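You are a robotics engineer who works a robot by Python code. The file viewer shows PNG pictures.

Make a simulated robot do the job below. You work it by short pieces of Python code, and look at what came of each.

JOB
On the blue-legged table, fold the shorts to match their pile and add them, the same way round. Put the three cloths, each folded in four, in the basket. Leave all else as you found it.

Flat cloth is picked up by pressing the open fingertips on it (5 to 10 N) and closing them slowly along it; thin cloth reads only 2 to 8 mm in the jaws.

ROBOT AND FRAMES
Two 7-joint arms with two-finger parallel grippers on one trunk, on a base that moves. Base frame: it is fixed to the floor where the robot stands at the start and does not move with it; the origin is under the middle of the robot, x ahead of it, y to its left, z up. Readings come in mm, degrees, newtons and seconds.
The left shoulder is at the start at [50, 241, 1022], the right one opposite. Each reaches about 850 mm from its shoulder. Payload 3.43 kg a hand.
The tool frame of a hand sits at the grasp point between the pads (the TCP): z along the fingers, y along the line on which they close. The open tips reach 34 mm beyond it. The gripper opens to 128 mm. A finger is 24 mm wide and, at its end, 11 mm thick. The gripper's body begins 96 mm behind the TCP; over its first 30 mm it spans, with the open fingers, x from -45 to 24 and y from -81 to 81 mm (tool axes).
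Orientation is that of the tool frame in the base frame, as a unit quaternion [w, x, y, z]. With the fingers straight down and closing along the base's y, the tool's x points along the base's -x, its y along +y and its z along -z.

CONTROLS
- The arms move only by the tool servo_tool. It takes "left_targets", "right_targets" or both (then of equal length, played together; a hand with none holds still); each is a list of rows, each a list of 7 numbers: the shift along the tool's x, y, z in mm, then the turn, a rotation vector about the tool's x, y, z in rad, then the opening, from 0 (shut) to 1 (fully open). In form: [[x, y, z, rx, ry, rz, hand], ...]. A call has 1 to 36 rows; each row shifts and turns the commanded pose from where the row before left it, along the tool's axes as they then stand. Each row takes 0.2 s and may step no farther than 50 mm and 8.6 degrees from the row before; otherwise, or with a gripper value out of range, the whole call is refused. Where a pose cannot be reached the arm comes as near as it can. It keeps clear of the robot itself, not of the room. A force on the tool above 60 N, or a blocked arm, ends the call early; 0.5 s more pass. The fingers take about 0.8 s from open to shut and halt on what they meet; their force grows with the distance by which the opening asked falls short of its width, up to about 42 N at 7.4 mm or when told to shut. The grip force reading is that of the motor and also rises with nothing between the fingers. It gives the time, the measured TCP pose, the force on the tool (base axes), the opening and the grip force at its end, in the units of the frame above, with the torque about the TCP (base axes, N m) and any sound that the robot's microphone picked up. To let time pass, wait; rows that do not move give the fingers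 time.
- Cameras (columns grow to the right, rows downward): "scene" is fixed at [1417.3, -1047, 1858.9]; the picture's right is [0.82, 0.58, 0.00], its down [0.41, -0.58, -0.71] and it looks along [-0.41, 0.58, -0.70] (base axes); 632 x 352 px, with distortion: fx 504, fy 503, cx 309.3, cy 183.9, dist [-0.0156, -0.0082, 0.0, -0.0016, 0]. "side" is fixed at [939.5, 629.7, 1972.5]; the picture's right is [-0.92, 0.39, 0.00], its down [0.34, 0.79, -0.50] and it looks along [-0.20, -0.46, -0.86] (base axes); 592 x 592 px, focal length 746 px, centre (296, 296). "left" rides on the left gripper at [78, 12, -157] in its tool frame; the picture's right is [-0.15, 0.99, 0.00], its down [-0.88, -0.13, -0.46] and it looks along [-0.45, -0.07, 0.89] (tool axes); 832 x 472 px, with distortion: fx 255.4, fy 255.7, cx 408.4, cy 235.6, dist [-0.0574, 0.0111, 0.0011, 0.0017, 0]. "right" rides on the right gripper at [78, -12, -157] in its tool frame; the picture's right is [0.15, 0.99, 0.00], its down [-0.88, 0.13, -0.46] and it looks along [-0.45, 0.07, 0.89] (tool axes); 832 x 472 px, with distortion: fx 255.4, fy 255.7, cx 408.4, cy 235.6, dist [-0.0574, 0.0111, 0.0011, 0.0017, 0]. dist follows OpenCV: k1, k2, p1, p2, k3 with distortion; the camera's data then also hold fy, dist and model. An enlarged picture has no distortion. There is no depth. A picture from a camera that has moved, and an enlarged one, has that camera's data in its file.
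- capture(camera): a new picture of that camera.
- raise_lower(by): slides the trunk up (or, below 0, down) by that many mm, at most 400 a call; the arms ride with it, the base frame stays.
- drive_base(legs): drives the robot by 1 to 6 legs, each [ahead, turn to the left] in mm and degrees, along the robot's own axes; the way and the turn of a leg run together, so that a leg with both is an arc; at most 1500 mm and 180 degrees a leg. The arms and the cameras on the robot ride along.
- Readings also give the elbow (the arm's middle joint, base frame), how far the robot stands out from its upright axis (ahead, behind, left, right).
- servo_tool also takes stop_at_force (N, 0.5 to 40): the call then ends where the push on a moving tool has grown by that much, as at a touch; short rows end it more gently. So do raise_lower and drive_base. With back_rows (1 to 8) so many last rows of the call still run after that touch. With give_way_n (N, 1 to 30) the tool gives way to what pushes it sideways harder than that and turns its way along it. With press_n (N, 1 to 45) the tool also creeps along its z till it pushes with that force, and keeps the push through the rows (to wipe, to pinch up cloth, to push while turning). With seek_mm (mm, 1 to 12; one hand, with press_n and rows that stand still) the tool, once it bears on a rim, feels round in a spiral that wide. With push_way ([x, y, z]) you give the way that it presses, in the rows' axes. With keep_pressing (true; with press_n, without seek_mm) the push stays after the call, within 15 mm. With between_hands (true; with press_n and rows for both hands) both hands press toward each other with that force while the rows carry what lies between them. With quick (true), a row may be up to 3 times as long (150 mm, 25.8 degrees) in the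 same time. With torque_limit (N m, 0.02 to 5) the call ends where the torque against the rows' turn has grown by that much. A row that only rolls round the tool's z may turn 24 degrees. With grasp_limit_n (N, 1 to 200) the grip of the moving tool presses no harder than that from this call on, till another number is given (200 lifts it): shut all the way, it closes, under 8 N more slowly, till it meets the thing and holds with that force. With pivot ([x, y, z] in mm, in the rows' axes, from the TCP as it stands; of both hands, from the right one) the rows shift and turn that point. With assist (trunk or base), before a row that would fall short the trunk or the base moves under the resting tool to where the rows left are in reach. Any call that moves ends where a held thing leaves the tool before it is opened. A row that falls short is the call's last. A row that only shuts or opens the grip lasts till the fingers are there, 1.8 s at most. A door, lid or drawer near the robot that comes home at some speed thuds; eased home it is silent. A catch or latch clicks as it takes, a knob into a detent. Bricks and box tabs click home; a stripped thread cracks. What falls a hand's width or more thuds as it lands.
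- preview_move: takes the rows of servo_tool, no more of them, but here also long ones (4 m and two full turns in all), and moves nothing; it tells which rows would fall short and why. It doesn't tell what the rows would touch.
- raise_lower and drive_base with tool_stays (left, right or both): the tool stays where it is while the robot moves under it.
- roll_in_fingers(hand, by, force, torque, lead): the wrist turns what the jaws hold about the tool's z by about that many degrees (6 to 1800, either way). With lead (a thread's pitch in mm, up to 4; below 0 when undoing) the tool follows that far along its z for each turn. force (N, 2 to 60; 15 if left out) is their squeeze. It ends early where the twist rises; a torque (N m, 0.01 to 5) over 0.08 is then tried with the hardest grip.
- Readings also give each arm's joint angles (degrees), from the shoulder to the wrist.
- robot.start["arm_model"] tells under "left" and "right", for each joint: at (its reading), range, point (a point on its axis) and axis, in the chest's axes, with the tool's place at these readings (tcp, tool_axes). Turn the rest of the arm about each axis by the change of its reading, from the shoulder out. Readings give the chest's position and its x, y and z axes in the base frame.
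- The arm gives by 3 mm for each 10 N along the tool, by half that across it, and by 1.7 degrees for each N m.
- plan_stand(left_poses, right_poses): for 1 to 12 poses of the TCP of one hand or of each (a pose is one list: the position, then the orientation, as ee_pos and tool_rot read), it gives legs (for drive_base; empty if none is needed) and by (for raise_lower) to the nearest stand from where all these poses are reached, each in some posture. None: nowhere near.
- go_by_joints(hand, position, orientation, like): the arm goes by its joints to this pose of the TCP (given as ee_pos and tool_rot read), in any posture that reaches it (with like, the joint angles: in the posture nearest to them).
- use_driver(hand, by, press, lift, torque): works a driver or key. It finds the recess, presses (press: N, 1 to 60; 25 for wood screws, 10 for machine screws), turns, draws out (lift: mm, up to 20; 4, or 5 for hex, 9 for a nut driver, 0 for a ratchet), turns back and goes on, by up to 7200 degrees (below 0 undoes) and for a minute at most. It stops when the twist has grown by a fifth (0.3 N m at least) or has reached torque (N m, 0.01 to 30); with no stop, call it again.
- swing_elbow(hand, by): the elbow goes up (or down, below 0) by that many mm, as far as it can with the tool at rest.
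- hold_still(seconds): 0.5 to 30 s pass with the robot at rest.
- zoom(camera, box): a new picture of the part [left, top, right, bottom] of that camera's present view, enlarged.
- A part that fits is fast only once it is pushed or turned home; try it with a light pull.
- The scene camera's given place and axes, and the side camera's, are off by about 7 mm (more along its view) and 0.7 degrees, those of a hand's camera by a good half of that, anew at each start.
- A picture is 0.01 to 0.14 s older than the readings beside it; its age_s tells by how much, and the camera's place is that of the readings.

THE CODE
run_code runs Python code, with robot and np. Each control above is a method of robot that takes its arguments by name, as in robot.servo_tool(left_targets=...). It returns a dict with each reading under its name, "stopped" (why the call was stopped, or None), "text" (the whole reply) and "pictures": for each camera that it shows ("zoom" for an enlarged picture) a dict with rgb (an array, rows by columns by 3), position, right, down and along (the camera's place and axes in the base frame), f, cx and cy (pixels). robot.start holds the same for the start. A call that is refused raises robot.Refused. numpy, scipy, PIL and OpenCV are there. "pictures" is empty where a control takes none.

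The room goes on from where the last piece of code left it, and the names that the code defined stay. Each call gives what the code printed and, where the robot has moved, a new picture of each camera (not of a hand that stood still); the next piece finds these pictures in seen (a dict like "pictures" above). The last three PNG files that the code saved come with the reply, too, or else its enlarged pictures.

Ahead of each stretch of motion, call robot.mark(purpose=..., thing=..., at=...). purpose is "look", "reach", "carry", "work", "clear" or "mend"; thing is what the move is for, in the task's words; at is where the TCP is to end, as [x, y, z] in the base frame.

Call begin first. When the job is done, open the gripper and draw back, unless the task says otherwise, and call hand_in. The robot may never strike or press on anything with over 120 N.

Request:
begin()

```text
The code runs in /workdir/runs/start0.
time_s: 0.0
left_ee_pos: [419.4, 133.9, 1000.7]
left_tool_rot: [0.0, 0.0, 1.0, 0.0]
left_contact_force: [0.0, 0.0, 0.0]
left_torque: [0.0, 0.0, 0.0]
left_width: 128.1
left_gripper_force: 0.1
left_joint angles: [128.9, 31.8, -101.6, 95.3, 123.4, -96.8, 62.0]
left_elbow: [266.0, 388.0, 1190.0]
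right_ee_pos: [423.8, -280.5, 993.7]
right_tool_rot: [-0.001, 0.001, 1.0, 0.0]
right_contact_force: [0.0, 0.0, 0.0]
right_torque: [0.0, 0.0, 0.0]
right_width: 128.1
right_gripper_force: 0.1
right_joint angles: [140.8, 49.7, -119.7, 98.2, -58.0, 97.4, -137.9]
right_elbow: [193.0, -466.0, 1181.0]
trunk travel left (down, up): [-193.0, 208.0]
robot x, y, heading: [-1.7, -1.9, -0.2]
stands out: [470.0, 280.0, 450.0, 540.0]
chest position: [-0.0, -0.0, 1021.7]
chest axes: [[1.0, 0.0, 0.0], [0.0, 1.0, 0.0], [0.0, 0.0, 1.0]]
at 0 s; pictures: scene, right, left, side
```

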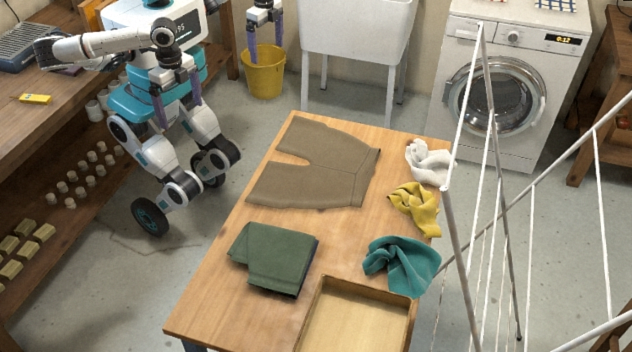

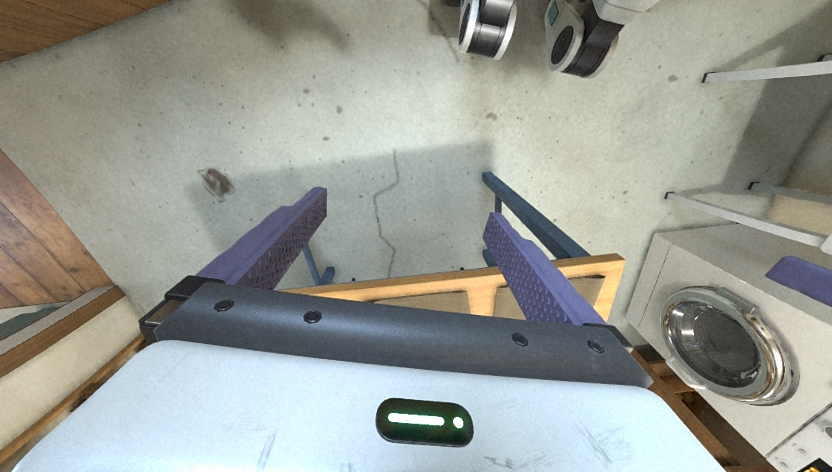

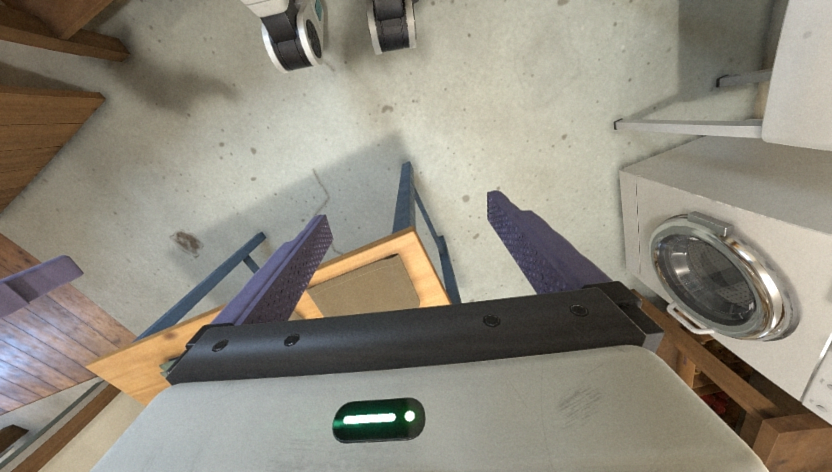

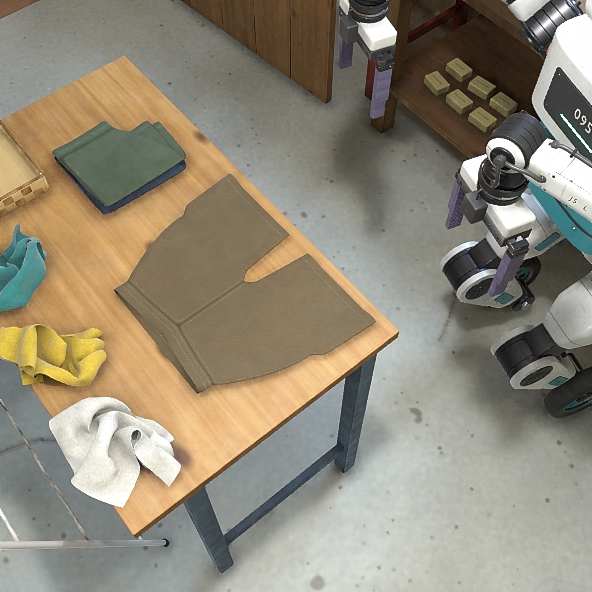

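```python
import numpy as np, cv2
from PIL import Image
print(robot.start.keys())
print(robot.start['arm_model'])
for k,p in robot.start['pictures'].items():
    print(k,{a:b for a,b in p.items() if a!='rgb'})
z=robot.zoom(camera='side',box=[30,90,230,290]); Image.fromarray(z['pictures']['zoom']['rgb']).save('a.png')
print(z['text'], z['pictures']['zoom']['rgb'].shape)
z=robot.zoom(camera='scene',box=[210,200,350,320]); Image.fromarray(z['pictures']['zoom']['rgb']).save('b.png')
z=robot.zoom(camera='scene',box=[150,90,480,352]); Image.fromarray(z['pictures']['zoom']['rgb']).save('c.png')
```

```text
dict_keys(['stopped', 'text', 'time_s', 'left_ee_pos', 'left_tool_rot', 'left_contact_force', 'left_torque', 'left_width', 'left_gripper_force', 'left_joint angles', 'left_elbow', 'right_ee_pos', 'right_tool_rot', 'right_contact_force', 'right_torque', 'right_width', 'right_gripper_force', 'right_joint angles', 'right_elbow', 'trunk travel left (down, up)', 'robot x, y, heading', 'stands out', 'chest position', 'chest axes', 'pictures', 'arm_model'])
{'left': {'at': [128.86, 31.83, -101.57, 95.26, 123.37, -96.81, 62.02], 'range': [[-66.0, 170.0], [-23.0, 147.0], [-147.0, 147.0], [2.0, 144.0], [-164.0, 164.0], [-115.0, 115.0], [-172.0, 172.0]], 'point': [[50.0, 176.7, 0.0], [50.0, 241.1, 0.0], [111.5, 290.2, 49.6], [265.6, 388.0, 168.6], [324.5, 312.8, 190.9], [419.4, 133.8, 215.1], [419.4, 133.8, 160.1]], 'axis': [[0.0, -1.0, 0.0], [-0.6274, 0.0, 0.7787], [-0.6616, -0.5274, -0.5331], [0.5323, 0.1704, -0.8292], [-0.4654, 0.8772, -0.1184], [-0.8834, -0.4686, 0.0], [0.0001, -0.0002, 1.0]], 'slides': [False, False, False, False, False, False, False], 'tcp': [419.4, 133.9, -20.9], 'tool_axes': [[-1.0, 0.0006, 0.0001], [0.0006, 1.0, 0.0002], [-0.0001, 0.0002, -1.0]]}, 'right': {'at':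 [140.8, 49.7, -119.68, 98.16, -58.03, 97.37, -137.87], 'range': [[-66.0, 170.0], [-23.0, 147.0], [-147.0, 147.0], [2.0, 144.0], [-164.0, 164.0], [-115.0, 115.0], [-172.0, 172.0]], 'point': [[50.0, -176.8, 0.0], [50.0, -241.2, 0.0], [88.0, -312.1, 46.6], [192.8, -466.4, 159.4], [273.8, -416.1, 182.1], [424.1, -280.5, 208.1], [424.0, -280.5, 153.1]], 'axis': [[0.0, -1.0, 0.0], [0.7749, 0.0, -0.6321], [0.4088, -0.7627, 0.5012], [-0.4345, 0.3202, 0.8418], [0.7364, 0.6645, 0.1274], [-0.67, 0.7424, 0.0007], [-0.0011, -0.0001, -1.0]], 'slides': [False, False, False, False, False, False, False], 'tcp': [423.8, -280.5, -27.9], 'tool_axes': [[-1.0, 0.0012, 0.0011], [0.0012, 1.0, -0.0001], [-0.0011, -0.0001, -1.0]]}}
scene {'position': array([ 1417.3, -1047. ,  1858.9]), 'right': array([0.8167, 0.5771, 0.    ]), 'down': array([ 0.4067, -0.5756, -0.7094]), 'along': array([-0.4094,  0.5794, -0.7048]), 'f': 504.0, 'cx': 309.3, 'cy': 183.9, 'fy': 503.0, 'dist': array([-0.0156, -0.0082,  0.    , -0.0016,  0.    ]), 'model': 'radial', 'age_s': 0.067}
right {'position': array([ 346.5, -292.1, 1150.7]), 'right': array([-1.457e-01,  9.893e-01, -3.000e-04]), 'down': array([0.8807, 0.1299, 0.4555]), 'along': array([ 0.4507,  0.0661, -0.8902]), 'f': 255.4, 'cx': 408.4, 'cy': 235.6, 'fy': 255.7, 'dist': array([-0.0574,  0.0111,  0.0011,  0.0017,  0.    ]), 'model': 'radial', 'age_s': 0.021}
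left {'position': array([ 341.6,  145.5, 1158.1]), 'right': array([1.465e-01, 9.892e-01, 1.000e-04]), 'down': array([ 0.8802, -0.1304,  0.4563]), 'along': array([ 0.4514, -0.0668, -0.8898]), 'f': 255.4, 'cx': 408.4, 'cy': 235.6, 'fy': 255.7, 'dist': array([-0.0574,  0.0111,  0.0011,  0.0017,  0.    ]), 'model': 'radial', 'age_s': 0.039}
side {'position': array([ 939.5,  629.7, 1972.5]), 'right': array([-0.9196,  0.3928,  0.    ]), 'down': array([ 0.3391,  0.7939, -0.5047]), 'along': array([-0.1983, -0.4642, -0.8633]), 'f': 745.8, 'cx': 296.0, 'cy': 296.0, 'age_s': 0.062}
2.96 times; it has an f, cx and cy of its own (592, 592, 3)
at 0 s; pictures: a.png, b.png, c.png
```

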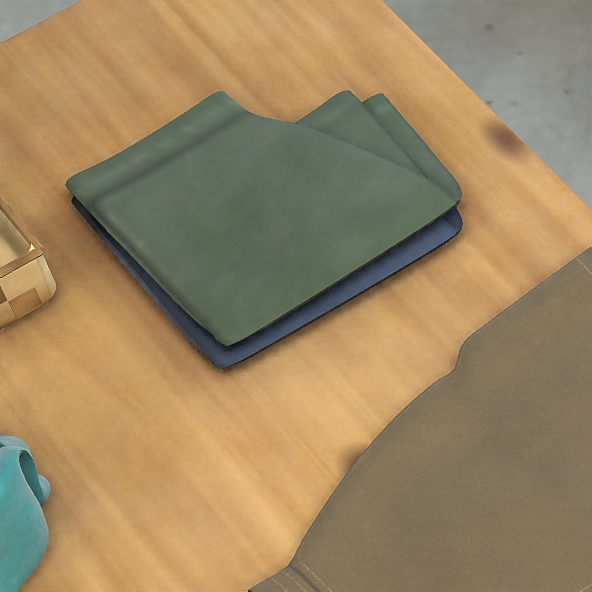

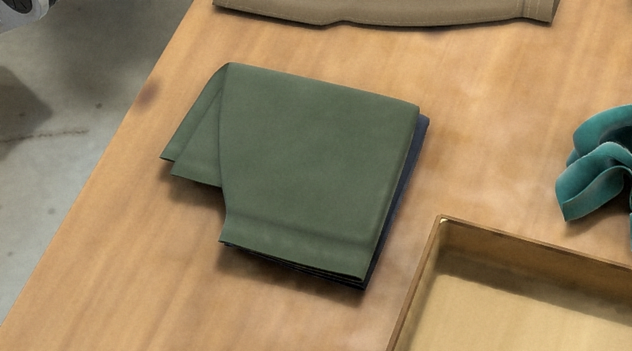

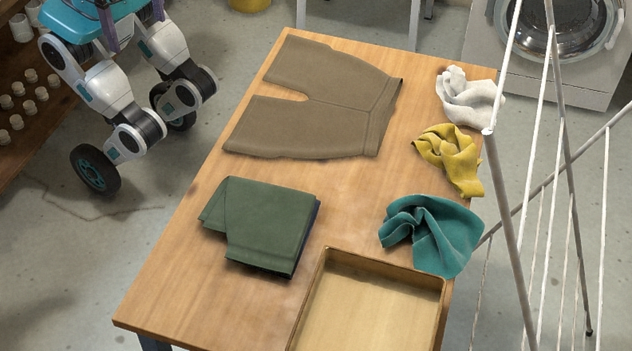

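```python
def ray(p,u,v):
    fy=p.get('fy',p['f'])
    if 'dist' in p and p['dist'] is not None:
        K=np.array([[p['f'],0,p['cx']],[0,fy,p['cy']],[0,0,1.]])
        x,y=cv2.undistortPoints(np.array([[[u,v]]],float),K,np.array(p['dist'],float))[0,0]
    else:
        x,y=(u-p['cx'])/p['f'],(v-p['cy'])/fy
    d=x*np.array(p['right'])+y*np.array(p['down'])+np.array(p['along'])
    return np.array(p['position'],float),d/np.linalg.norm(d)
def onz(p,u,v,z):
    o,d=ray(p,u,v); return o+d*(z-o[2])/d[2]
def tri(*obs):
    A=np.zeros((3,3));b=np.zeros(3);R=[]
    for p,u,v in obs:
        o,d=ray(p,u,v);M=np.eye(3)-np.outer(d,d);A+=M;b+=M@o;R.append((o,M))
    X=np.linalg.solve(A,b)
    return X,[round(float(np.linalg.norm(M@(X-o))),1) for o,M in R]
def proj(p,X):
    X=np.asarray(X,float); D=X-np.array(p['position'])
    z=D@np.array(p['along']); x=D@np.array(p['right'])/z; y=D@np.array(p['down'])/z
    if 'dist' in p and p['dist'] is not None:
        k1,k2,p1,p2,k3=p['dist']; r2=x*x+y*y; f=1+k1*r2+k2*r2*r2+k3*r2**3
        x,y=x*f+2*p1*x*y+p2*(r2+2*x*x), y*f+p1*(r2+2*y*y)+2*p2*x*y
    return np.stack([p['f']*x+p['cx'],p.get('fy',p['f'])*y+p['cy']],-1)
np.set_printoptions(precision=1,suppress=True,linewidth=150)
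S0=robot.start['pictures']
def zz(cam,box,name=None):
    p=robot.zoom(camera=cam,box=box)['pictures']['zoom']
    if name: Image.fromarray(p['rgb']).save(name)
    return p
ims=[]
def tile(ps,name):
    h=max(p.shape[0] for p in ps)
    Image.fromarray(np.hstack([np.pad(p,((0,h-p.shape[0]),(0,0),(0,0))) for p in ps])).save(name)
c1s=zz('side',[348,284,448,384]);c2s=zz('side',[75,6,175,106]);c3s=zz('side',[86,487,186,587])
tile([c1s['rgb'],c2s['rgb'],c3s['rgb']],'a.png')
c1=zz('scene',[240,80,346,139]);c2=zz('scene',[110,293,216,352]);c3=zz('scene',[390,120,496,179])
tile([c1['rgb'],c2['rgb'],c3['rgb']],'b.png')
print(tri((S0['scene'],292,110),(S0['side'],398,334)))
print(tri((S0['scene'],163,329),(S0['side'],125,56)))
```

```text
(array([518. , 125.1, 765.5]), [4.9, 4.9])
(array([ 778.8, -754.4,  771. ]), [5.2, 5.2])
at 0 s; pictures: a.png, b.png
```

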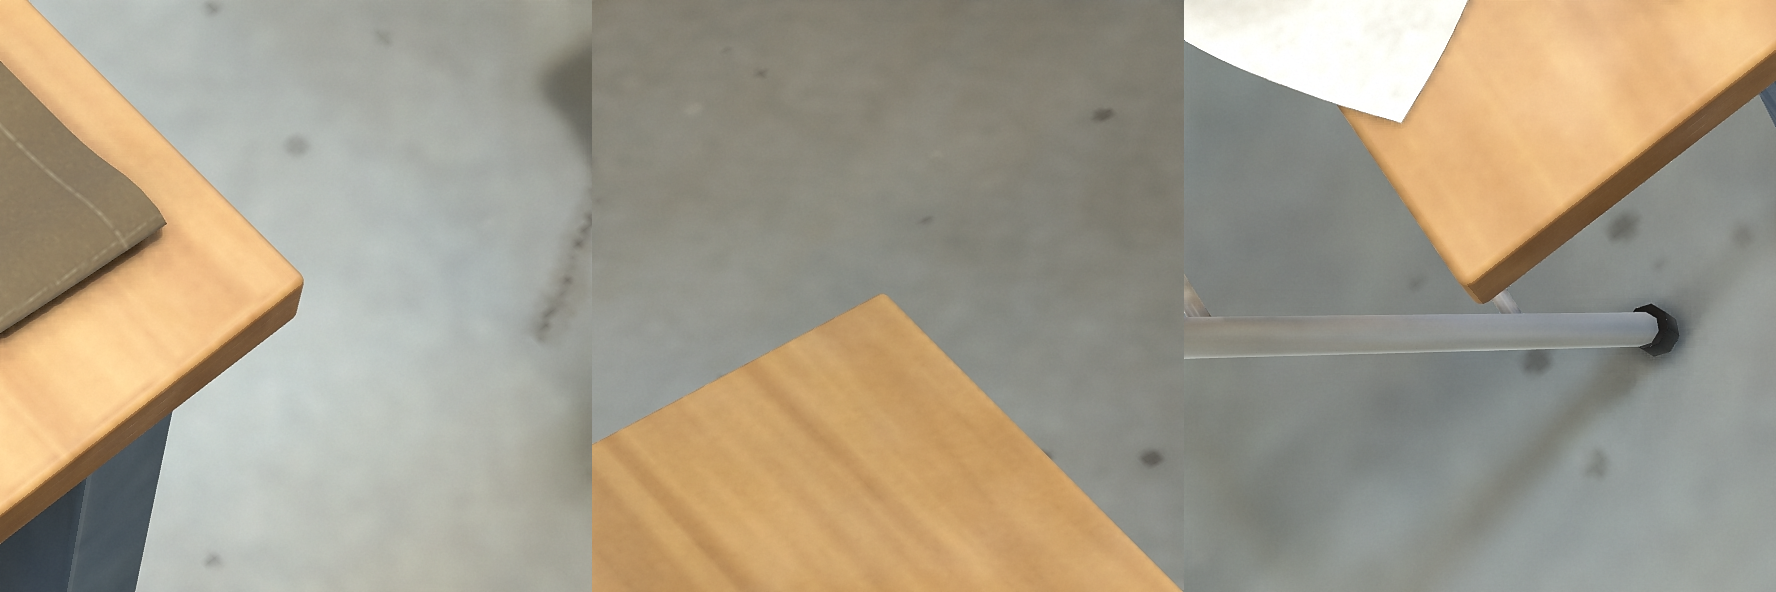

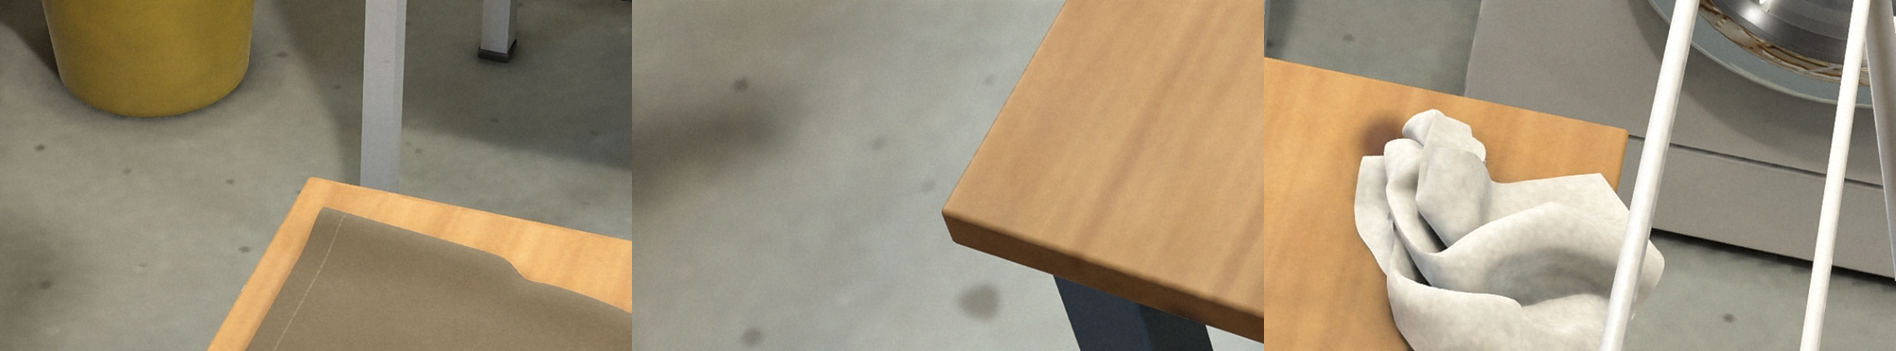

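```python
for obs in [((c1s,304,280),(c1,308,177)),((c2s,884-592,293),(c2,941-632,210)),((c3s,1468-1184,289),(c3,1628-1264,130))]:
    print(tri(*obs))
print(tri((S0['left'],414,227),(S0['right'],625,255)))
print(tri((S0['left'],414,227),(S0['right'],625,255),(c1s,304,280),(c1,308,177)))
print(tri((S0['left'],86,367),(c2s,884-592,293),(c2,941-632,210)))
l1=zz('left',[300,190,480,292],'a.png'); r1=zz('right',[500,200,680,302],'b.png'); l2=zz('left',[50,310,230,412],'c.png')
```

```text
(array([516.1, 123.1, 768.1]), [2.9, 2.9])
(array([ 778.3, -755.4,  773.2]), [3.4, 3.4])
(array([1063.9,  284.4,  773.6]), [5.0, 5.0])
(array([522. , 128.1, 770.7]), [1.4, 1.4])
(array([519.2, 125. , 772.1]), [4.6, 0.7, 1.5, 6.3])
(array([ 781. , -753.7,  775.2]), [4.2, 5.5, 2.5])
at 0 s; pictures: a.png, b.png, c.png
```

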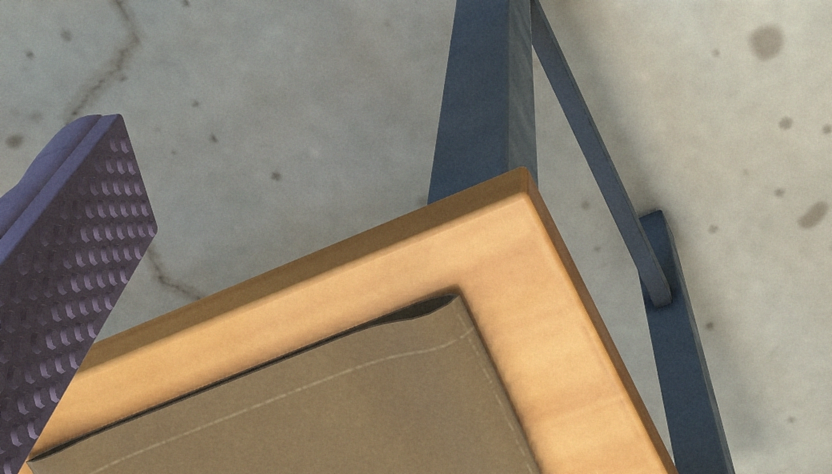

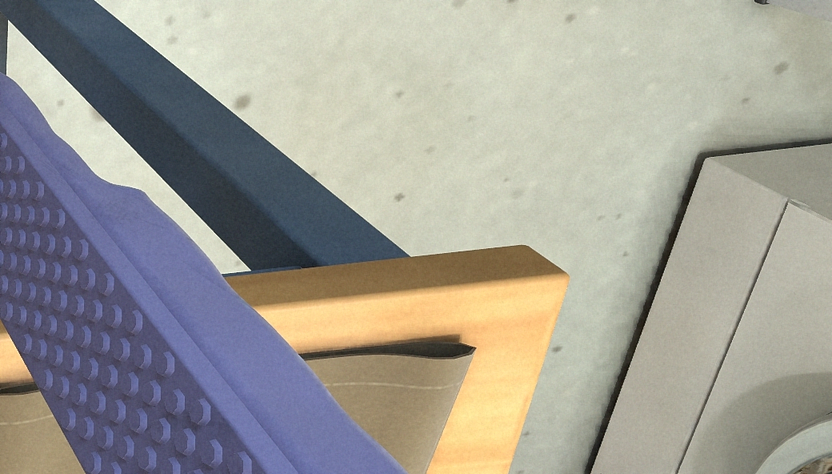

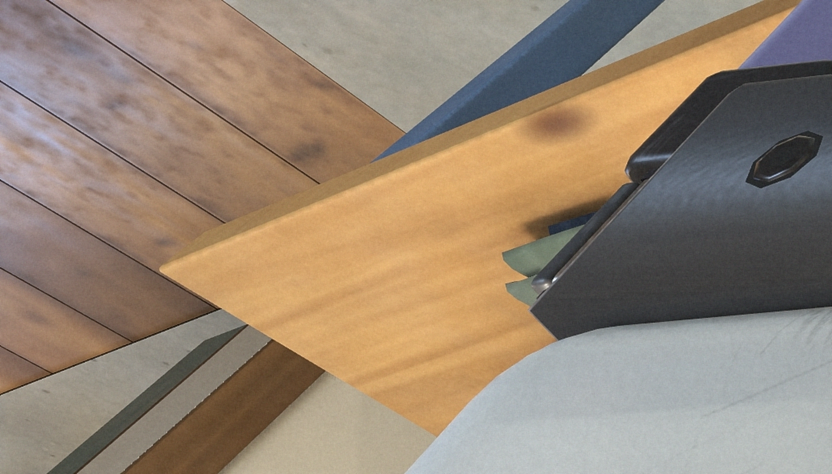

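```python
TZ=772.; TH=np.radians(16.5)
U=np.array([np.cos(TH),np.sin(TH),0]);V=np.array([-np.sin(TH),np.cos(TH),0]);Z=np.array([0,0,1.])
O=np.array([518.,124.5,0])
def W(u,v,h=0): return O+u*U+v*V+(TZ+h)*Z
def T(X): 
    X=np.asarray(X,float); return np.array([(X-O)@U,(X-O)@V,X[2]-TZ])
def grid_img(img,ur,vr,s,step=50):
    img=img.copy()
    for u in range(int(np.ceil(ur[0]/step))*step,int(ur[1])+1,step):
        y=int(round((ur[1]-u)*s)); ov=img.copy(); cv2.line(ov,(0,y),(img.shape[1],y),(0,255,255),1); img=cv2.addWeighted(ov,.35,img,.65,0); cv2.putText(img,str(u),(2,y-2),0,.4,(255,0,0),1)
    for v in range(int(np.ceil(vr[0]/step))*step,int(vr[1])+1,step):
        x=int(round((vr[1]-v)*s)); ov=img.copy(); cv2.line(ov,(x,0),(x,img.shape[0]),(0,255,255),1); img=cv2.addWeighted(ov,.35,img,.65,0); cv2.putText(img,str(v),(x+2,12),0,.4,(255,0,0),1)
    return img
def top(ps,ur=(-50,650),vr=(-1000,50),h=0,s=1.2,grid=True):
    if isinstance(ps,dict): ps=[ps]
    uu=ur[1]-np.arange(int((ur[1]-ur[0])*s))/s; vv=vr[1]-np.arange(int((vr[1]-vr[0])*s))/s
    P=O+uu[:,None,None]*U+vv[None,:,None]*V+(TZ+h)*Z
    out=np.zeros(P.shape,np.uint8)
    for p in ps:
        m=proj(p,P).astype(np.float32); H,Wd=p['rgb'].shape[:2]
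        D=P-np.array(p['position']); zc=D@np.array(p['along'])
        ok=(m[...,0]>=0)&(m[...,0]<=Wd-1)&(m[...,1]>=0)&(m[...,1]<=H-1)&(zc>0.3*np.linalg.norm(D,axis=-1))
        im=cv2.remap(np.ascontiguousarray(p['rgb']),m[...,0],m[...,1],cv2.INTER_CUBIC)
        out[ok]=im[ok]
    return grid_img(out,ur,vr,s) if grid else out
def save(img,n): Image.fromarray(img).save(n)
def tiles(cam,ur=(-50,650),vr=(-1000,50),h=0,zoomf=3):
    p=robot.capture(camera=cam)['pictures'][cam]; H,Wd=p['rgb'].shape[:2]
    c=proj(p,np.array([W(a,b,h) for a in ur for b in vr]))
    x0,y0=np.maximum(c.min(0),0); x1,y1=np.minimum(c.max(0),[Wd,H])
    bw,bh=int(Wd/zoomf),int(H/zoomf); out=[p]
    nx=int(np.ceil((x1-x0)/(bw-6)));ny=int(np.ceil((y1-y0)/(bh-6)))
    xs=np.linspace(x0,max(x0,x1-bw),nx) if nx>1 else [(x0+x1-bw)/2]
    ys=np.linspace(y0,max(y0,y1-bh),ny) if ny>1 else [(y0+y1-bh)/2]
    for x in xs:
        for y in ys:
            x=int(np.clip(x,0,Wd-bw));y=int(np.clip(y,0,H-bh))
            out.append(zz(cam,[x,y,x+bw,y+bh]))
    return out
sd0=tiles('side'); sc0=tiles('scene')
save(top(sd0,h=3),'a.png'); save(top(sc0,h=3),'b.png')
```

```text
at 0 s; pictures: a.png, b.png
```

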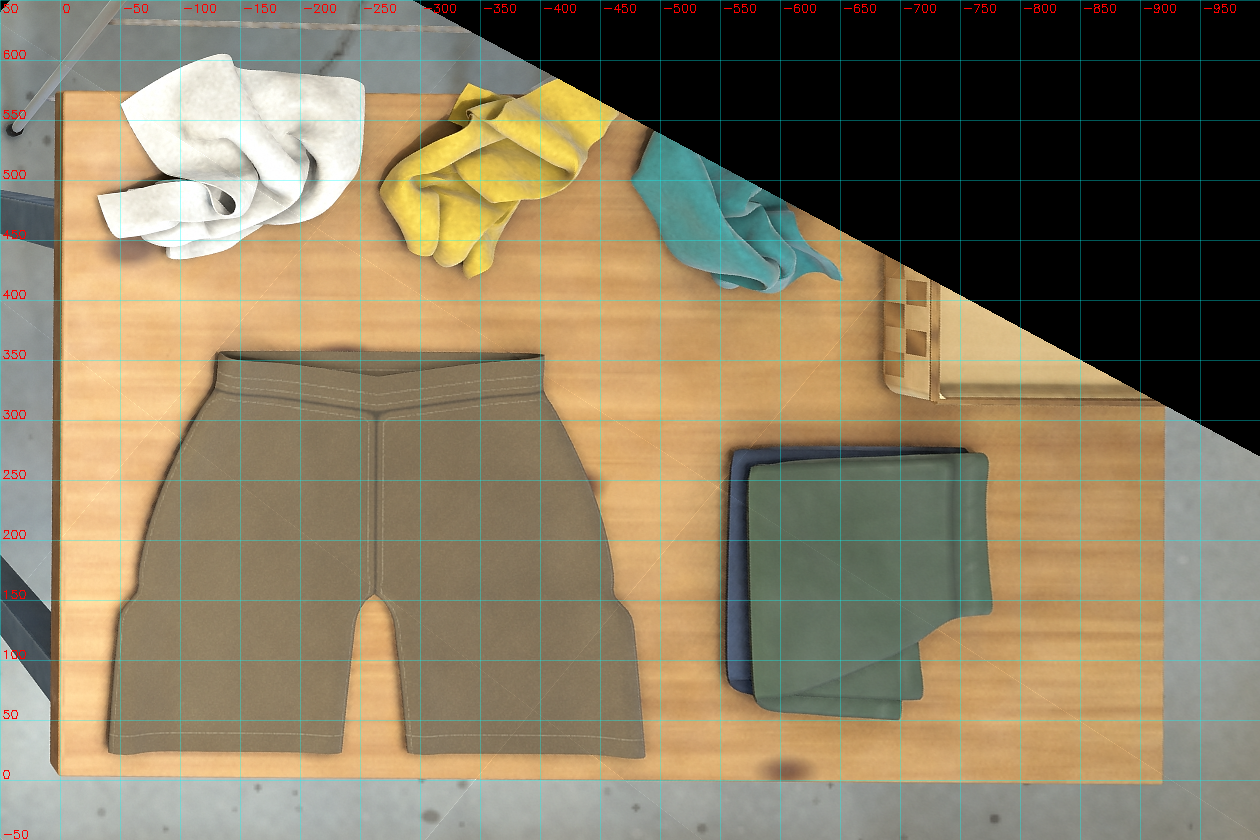

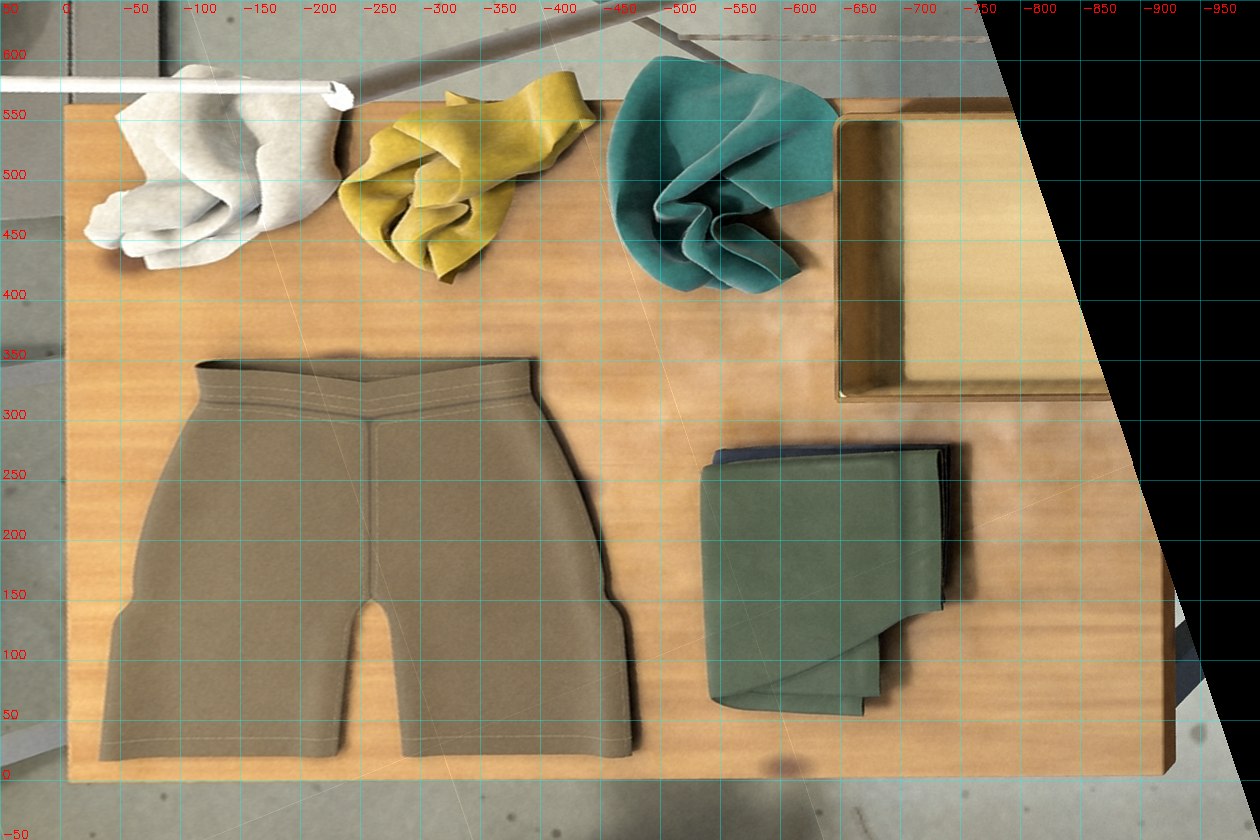

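```python
a=zz('scene',[220,232,326,291]); b=zz('scene',[235,252,315,297]); c=zz('scene',[220,215,300,260])
save(np.vstack([cv2.resize(x['rgb'],None,fx=1.7,fy=1.7,interpolation=cv2.INTER_CUBIC)[:, :1070] for x in (b,c)]),'a.png')
d=zz('side',[45,130,145,230]); e=zz('side',[100,105,200,205])
tile([d['rgb'],e['rgb']],'b.png')
save(np.hstack([top(sd0,ur=(20,320),vr=(-820,-500),h=25,s=2.4),top(sc0,ur=(20,320),vr=(-820,-500),h=25,s=2.4)]),'c.png')
```

```text
at 0 s; pictures: a.png, b.png, c.png
```

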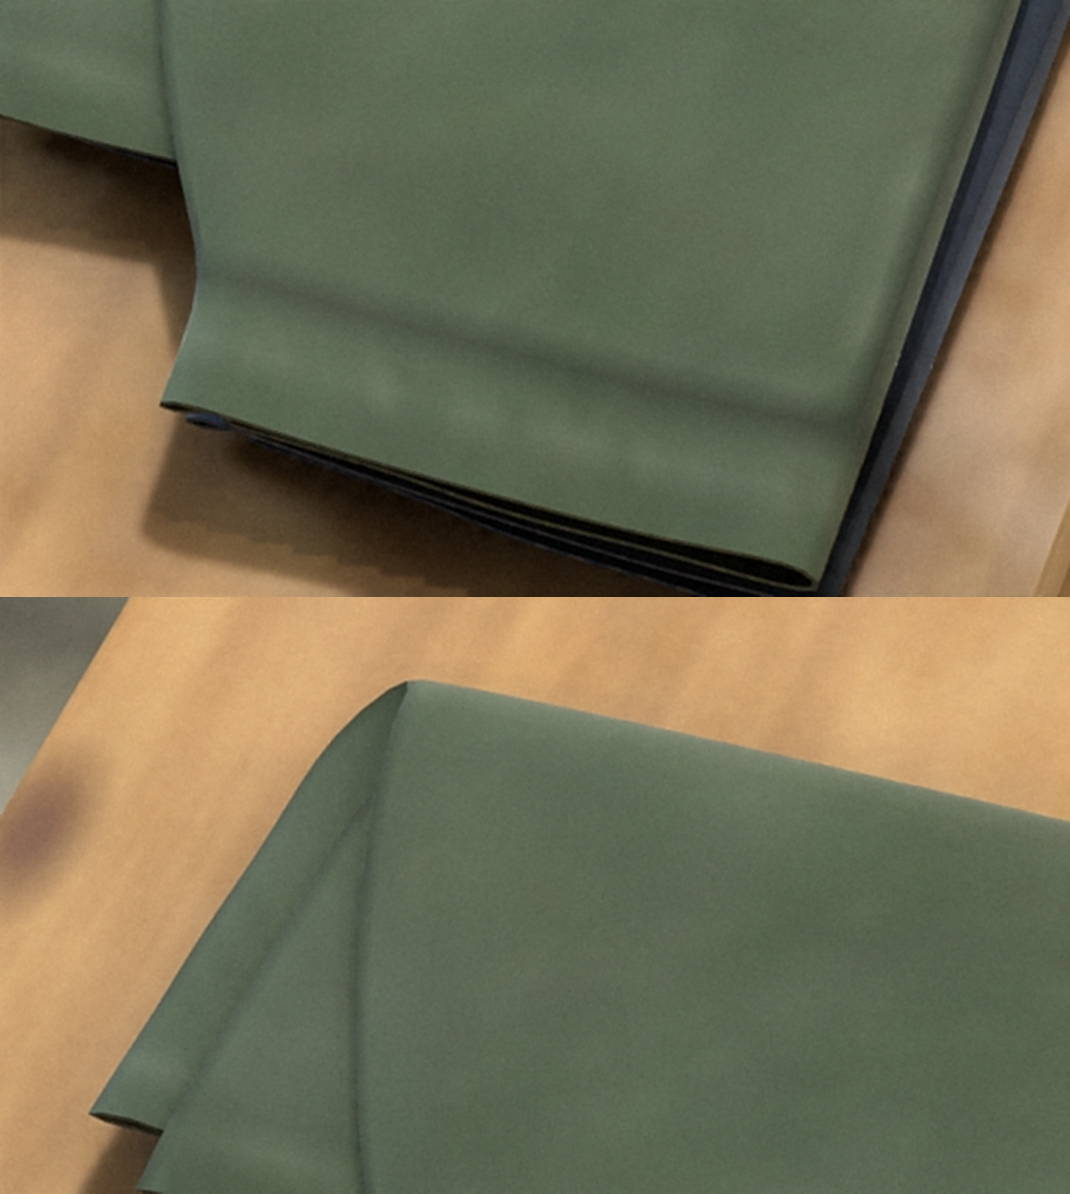

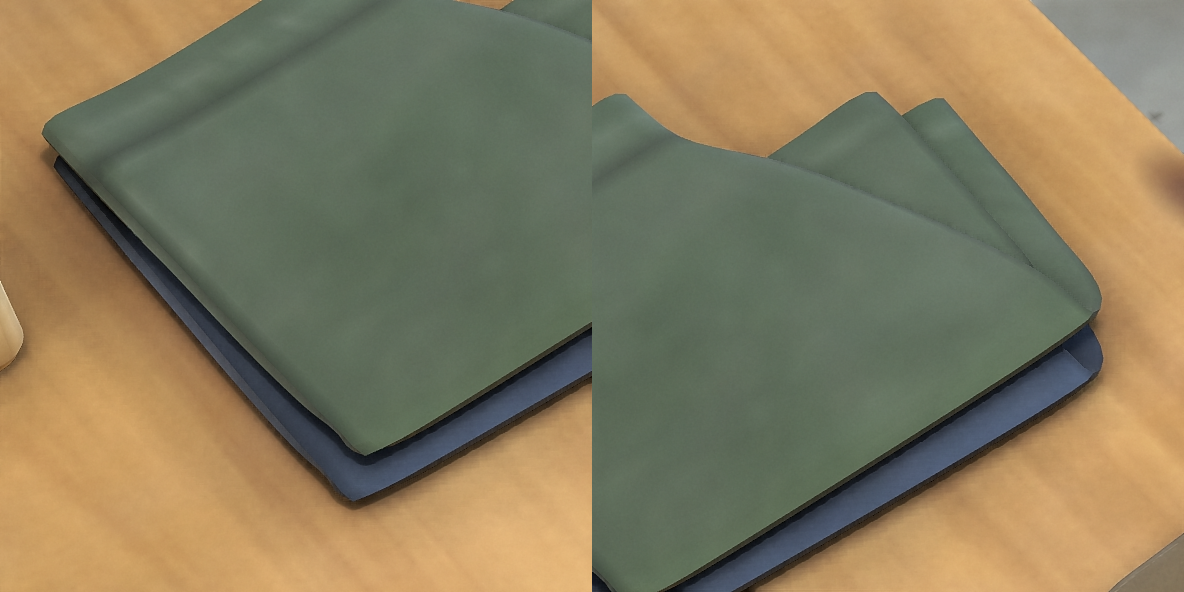

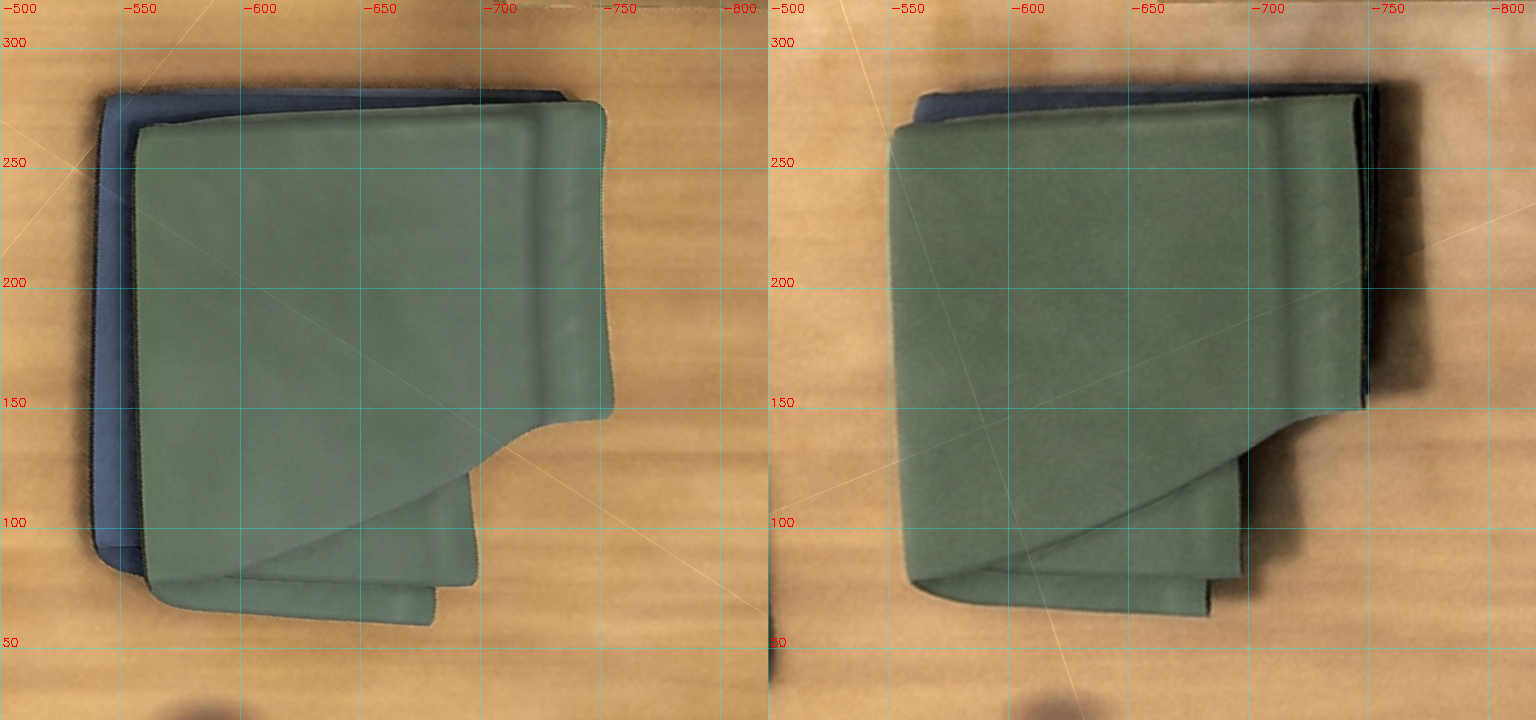

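```python
a=zz('scene',[20,0,340,240],'a.png'); b=zz('side',[392,0,592,440],'b.png'); c=zz('side',[170,320,450,592],'c.png')
print(a['rgb'].shape,b['rgb'].shape)
print(tri((S0['scene'],228,152),(S0['side'],515,360)), tri((S0['scene'],178,193),(S0['side'],465,272)))
print(T([0,0,0]))
```

```text
(351, 632, 3) (592, 592, 3)
(array([153.2, 129.8, 372.5]), [10.4, 10.4]) (array([ 117.9, -153.8,  327.4]), [10.0, 10.0])
[-532.    27.7 -772. ]
at 0 s; pictures: a.png, b.png, c.png
```

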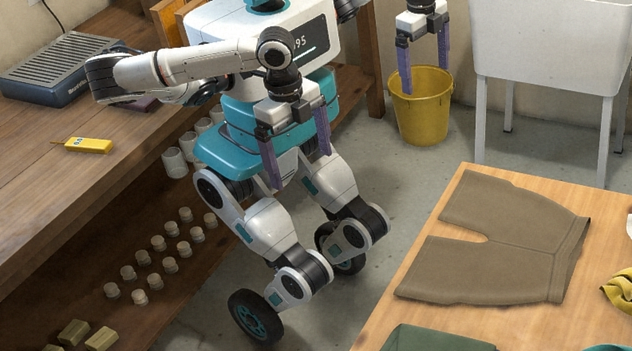

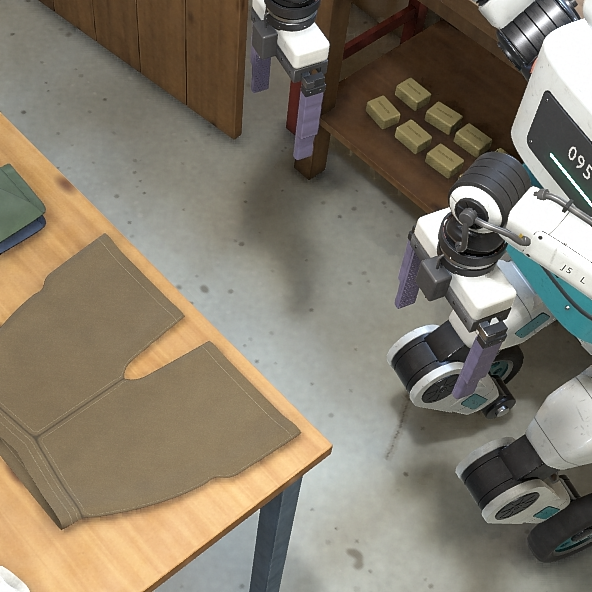

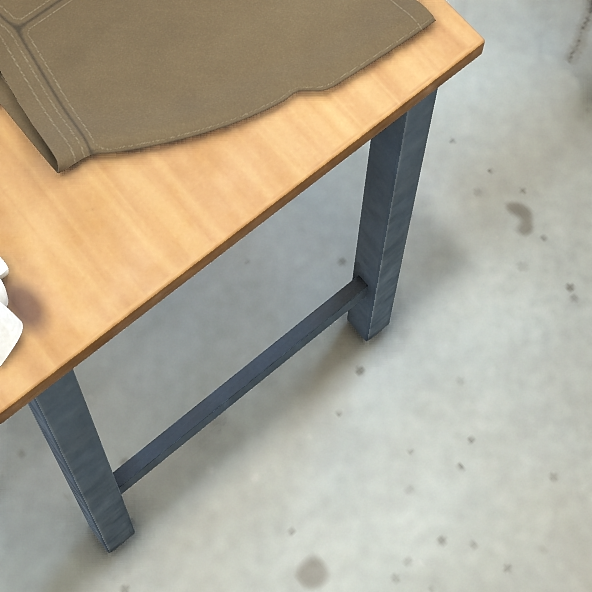

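```python
sc,sd=S0['scene'],S0['side']
def show(n,X): print(n,X,'T',T(X))
show('bench leg R',onz(sd,384,131,0)); show('bench leg L',onz(sc,232,81,0)); show('door corner',onz(sd,330,102,0));show('door corner2',onz(sd,185,2,0))
show('sink leg',onz(S0['left'],615,125,0)); show('sink leg2',onz(S0['left'],717,82,0)); show('washer',onz(S0['left'],620,170,0))
show('table leg NL',onz(sd,346,470,0)); show('table leg FL',onz(sd,224,570,0)); show('rack foot',onz(sd,165,542,0))
show('tableleg NR',onz(S0['left'],262,234,0))
for zt in (750,850,950): show('bench edge',onz(sc,0,165,zt)); show('bench edge',onz(sc,100,72,zt))
# robot front: draw vertical test lines at x=100,150,200 on y=0
im=cv2.resize(sc['rgb'],None,fx=2.5,fy=2.5,interpolation=cv2.INTER_CUBIC); im2=cv2.resize(sd['rgb'],None,fx=1.49,fy=1.49,interpolation=cv2.INTER_CUBIC)
for x,c in ((100,(255,0,0)),(150,(0,255,0)),(200,(0,0,255))):
    for zc in (772,1020):
        for I,p,s in ((im,sc,2.5),(im2,sd,1.49)):
            q=proj(p,np.array([[x,-150,zc],[x,150,zc]]))*s
            cv2.line(I,tuple(q[0].astype(int)),tuple(q[1].astype(int)),c,1)
tile([im[:,:800],im2],'a.png')
```

```text
bench leg R [ -62.5 -927.8    0. ] T [-855.5 -844.1 -772. ]
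bench leg L [-635.3  975.1    0. ] T [-864.2 1143.1 -772. ]
door corner [   54.5 -1129.4     0. ] T [ -800.5 -1070.6  -772. ]
door corner2 [  360.2 -1851.3     0. ] T [ -712.5 -1849.7  -772. ]
sink leg [ 528.3 1017.4    0. ] T [ 263.5  853.2 -772. ]
sink leg2 [ 411. 1413.    0.] T [ 263.4 1265.8 -772. ]
washer [ 733.  1081.4    0. ] T [ 477.9  856.4 -772. ]
table leg NL [575.9 121.7   0. ] T [  54.7  -19.1 -772. ]
table leg FL [967.8 233.9   0. ] T [ 462.4  -22.9 -772. ]
rack foot [1083.3  110.     0. ] T [ 537.9 -174.5 -772. ]
tableleg NR [ 808.  -691.5    0. ] T [  46.3 -864.7 -772. ]
bench edge [-100.6 -645.5  750. ] T [-811.8 -562.6  -22. ]
bench edge [-286.6  -98.1  750. ] T [-834.7   15.1  -22. ]
bench edge [  36.3 -681.7  850. ] T [-690.8 -636.2   78. ]
bench edge [-132.9 -183.7  850. ] T [-711.6 -110.6   78. ]
bench edge [ 173.2 -717.9  950. ] T [-569.9 -709.8  178. ]
bench edge [  20.7 -269.2  950. ] T [-588.6 -236.3  178. ]
at 0 s; pictures: a.png
```

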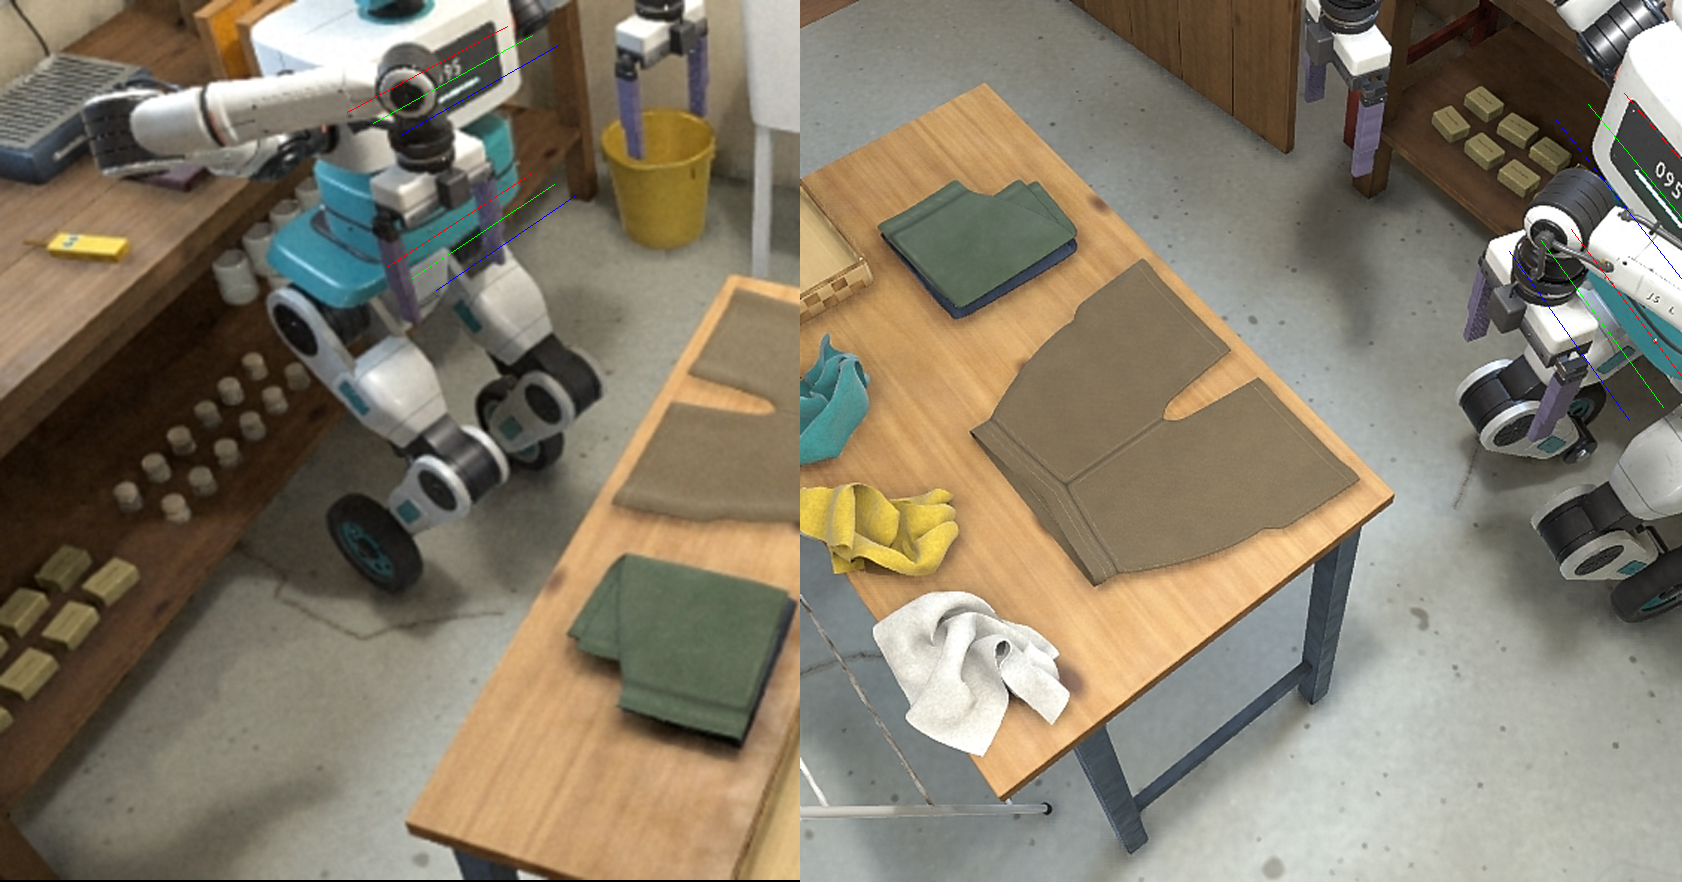

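```python
from scipy.spatial.transform import Rotation as Rot, Slerp
from scipy.interpolate import PchipInterpolator, CubicSpline
ST={}
def upd(r):
    for k,v in r.items():
        if k not in('pictures','text','arm_model'): ST[k]=v
    return r
upd(robot.start)
def q2R(q): return Rot.from_quat([q[1],q[2],q[3],q[0]]).as_matrix()
def R2q(R): q=Rot.from_matrix(R).as_quat(); return [q[3],q[0],q[1],q[2]]
def cur(h): return np.array(ST[h+'_ee_pos'],float),q2R(ST[h+'_tool_rot']),min(1,ST[h+'_width']/128)
RT=np.stack([U,V,Z],1)
R0=np.diag([-1.,1,-1])
def ori(yaw=0,pitch=0,roll=0,F=None):
    # yaw about vertical (0: camera on robot side, closing along v); pitch>0: fingers point away from camera side (forward); roll>0: fingers point to the left (tool +y)
    F=RT if F is None else F
    return F@Rot.from_euler('z',yaw,degrees=True).as_matrix()@Rot.from_euler('x',roll,degrees=True).as_matrix()@Rot.from_euler('y',-pitch,degrees=True).as_matrix()@R0
def tcp_from_tip(tip,R): return np.asarray(tip,float)-34*R[:,2]
def rows_from(poses,p,R):
    rows=[]
    for (q,Q,g) in poses:
        rows.append([*map(float,R.T@(q-p)),*map(float,Rot.from_matrix(R.T@Q).as_rotvec()),float(np.clip(g,0,1))]); p,R=q,Q
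    return rows
print(ori(0,30,0,np.eye(3))[:,2],ori(0,0,30,np.eye(3))[:,2])
def rob(u,v,h,u0,v0,lift): return np.array([u-u0,v-v0,TZ+h-lift])
I3=np.eye(3)
def prev(L=None,Rr=None):
    kw={}
    if L: kw['left_targets']=rows_from(L,*cur('left')[:2])
    if Rr: kw['right_targets']=rows_from(Rr,*cur('right')[:2])
    r=robot.preview_move(**kw); return r['text']
for (u0,v0,lift) in [(-225,-290,0),(-225,-290,100),(-250,-290,100)]:
    L=[];Rr=[]
    for t in np.linspace(0,1,7):
        a=np.pi*t
        Rl=ori(0,0,-25*(t>0.4)*0,I3); Rr_=ori(0,25,0,I3)
        L.append((tcp_from_tip(rob(40,-260+205*np.cos(a),170*np.sin(a),u0,v0,lift),Rl),Rl,.3))
        Rr.append((tcp_from_tip(rob(330,-260+118*np.cos(a),100*np.sin(a),u0,v0,lift),Rr_),Rr_,.3))
    print(u0,v0,lift,prev(L,Rr))
```

```text
[ 0.5  0.  -0.9] [ 0.   0.5 -0.9]
-225 -290 0 left hand would fall short: row 1, 7 (row 1: joint 4 at its end (1 is at the shoulder); short by 15.0 mm and 0.0 degrees; no clear posture reaches the last pose from here; it does with the tool turned by [-15.0, 0.0, 0.0] degrees about the base axes; with assist the robot looks for a place from which the rows are in reach)
-225 -290 100 left hand would fall short: row 2, 3, 7 (row 2: joint 4 at its end (1 is at the shoulder); short by 77.0 mm and 0.0 degrees; no clear posture reaches the last pose from here; it does with the tool turned by [-15.0, 0.0, 0.0] degrees about the base axes; with assist the robot looks for a place from which the rows are in reach)
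right hand would fall short: row 1 (row 1: the arm would meet the robot's body; short by 20.0 mm and 1.0 degrees; another posture of the arm reaches the last pose; with assist the robot looks for a place from which the rows are in reach)
-250 -290 100 left hand would fall short: row 7 (row 7: the arm would meet the robot's body; short by 31.0 mm and 0.0 degrees; no clear posture reaches the last pose from here; it does with the tool turned by [-15.0, 0.0, 0.0] degrees about the base axes; with assist the robot looks for a place from which the rows are in reach)
right hand would fall short: row 1 (row 1: the arm would meet the robot's body; short by 29.0 mm and 1.0 degrees; another posture of the arm reaches the last pose; with assist the robot looks for a place from which the rows are in reach)
at 0 s; pictures: scene, side
```

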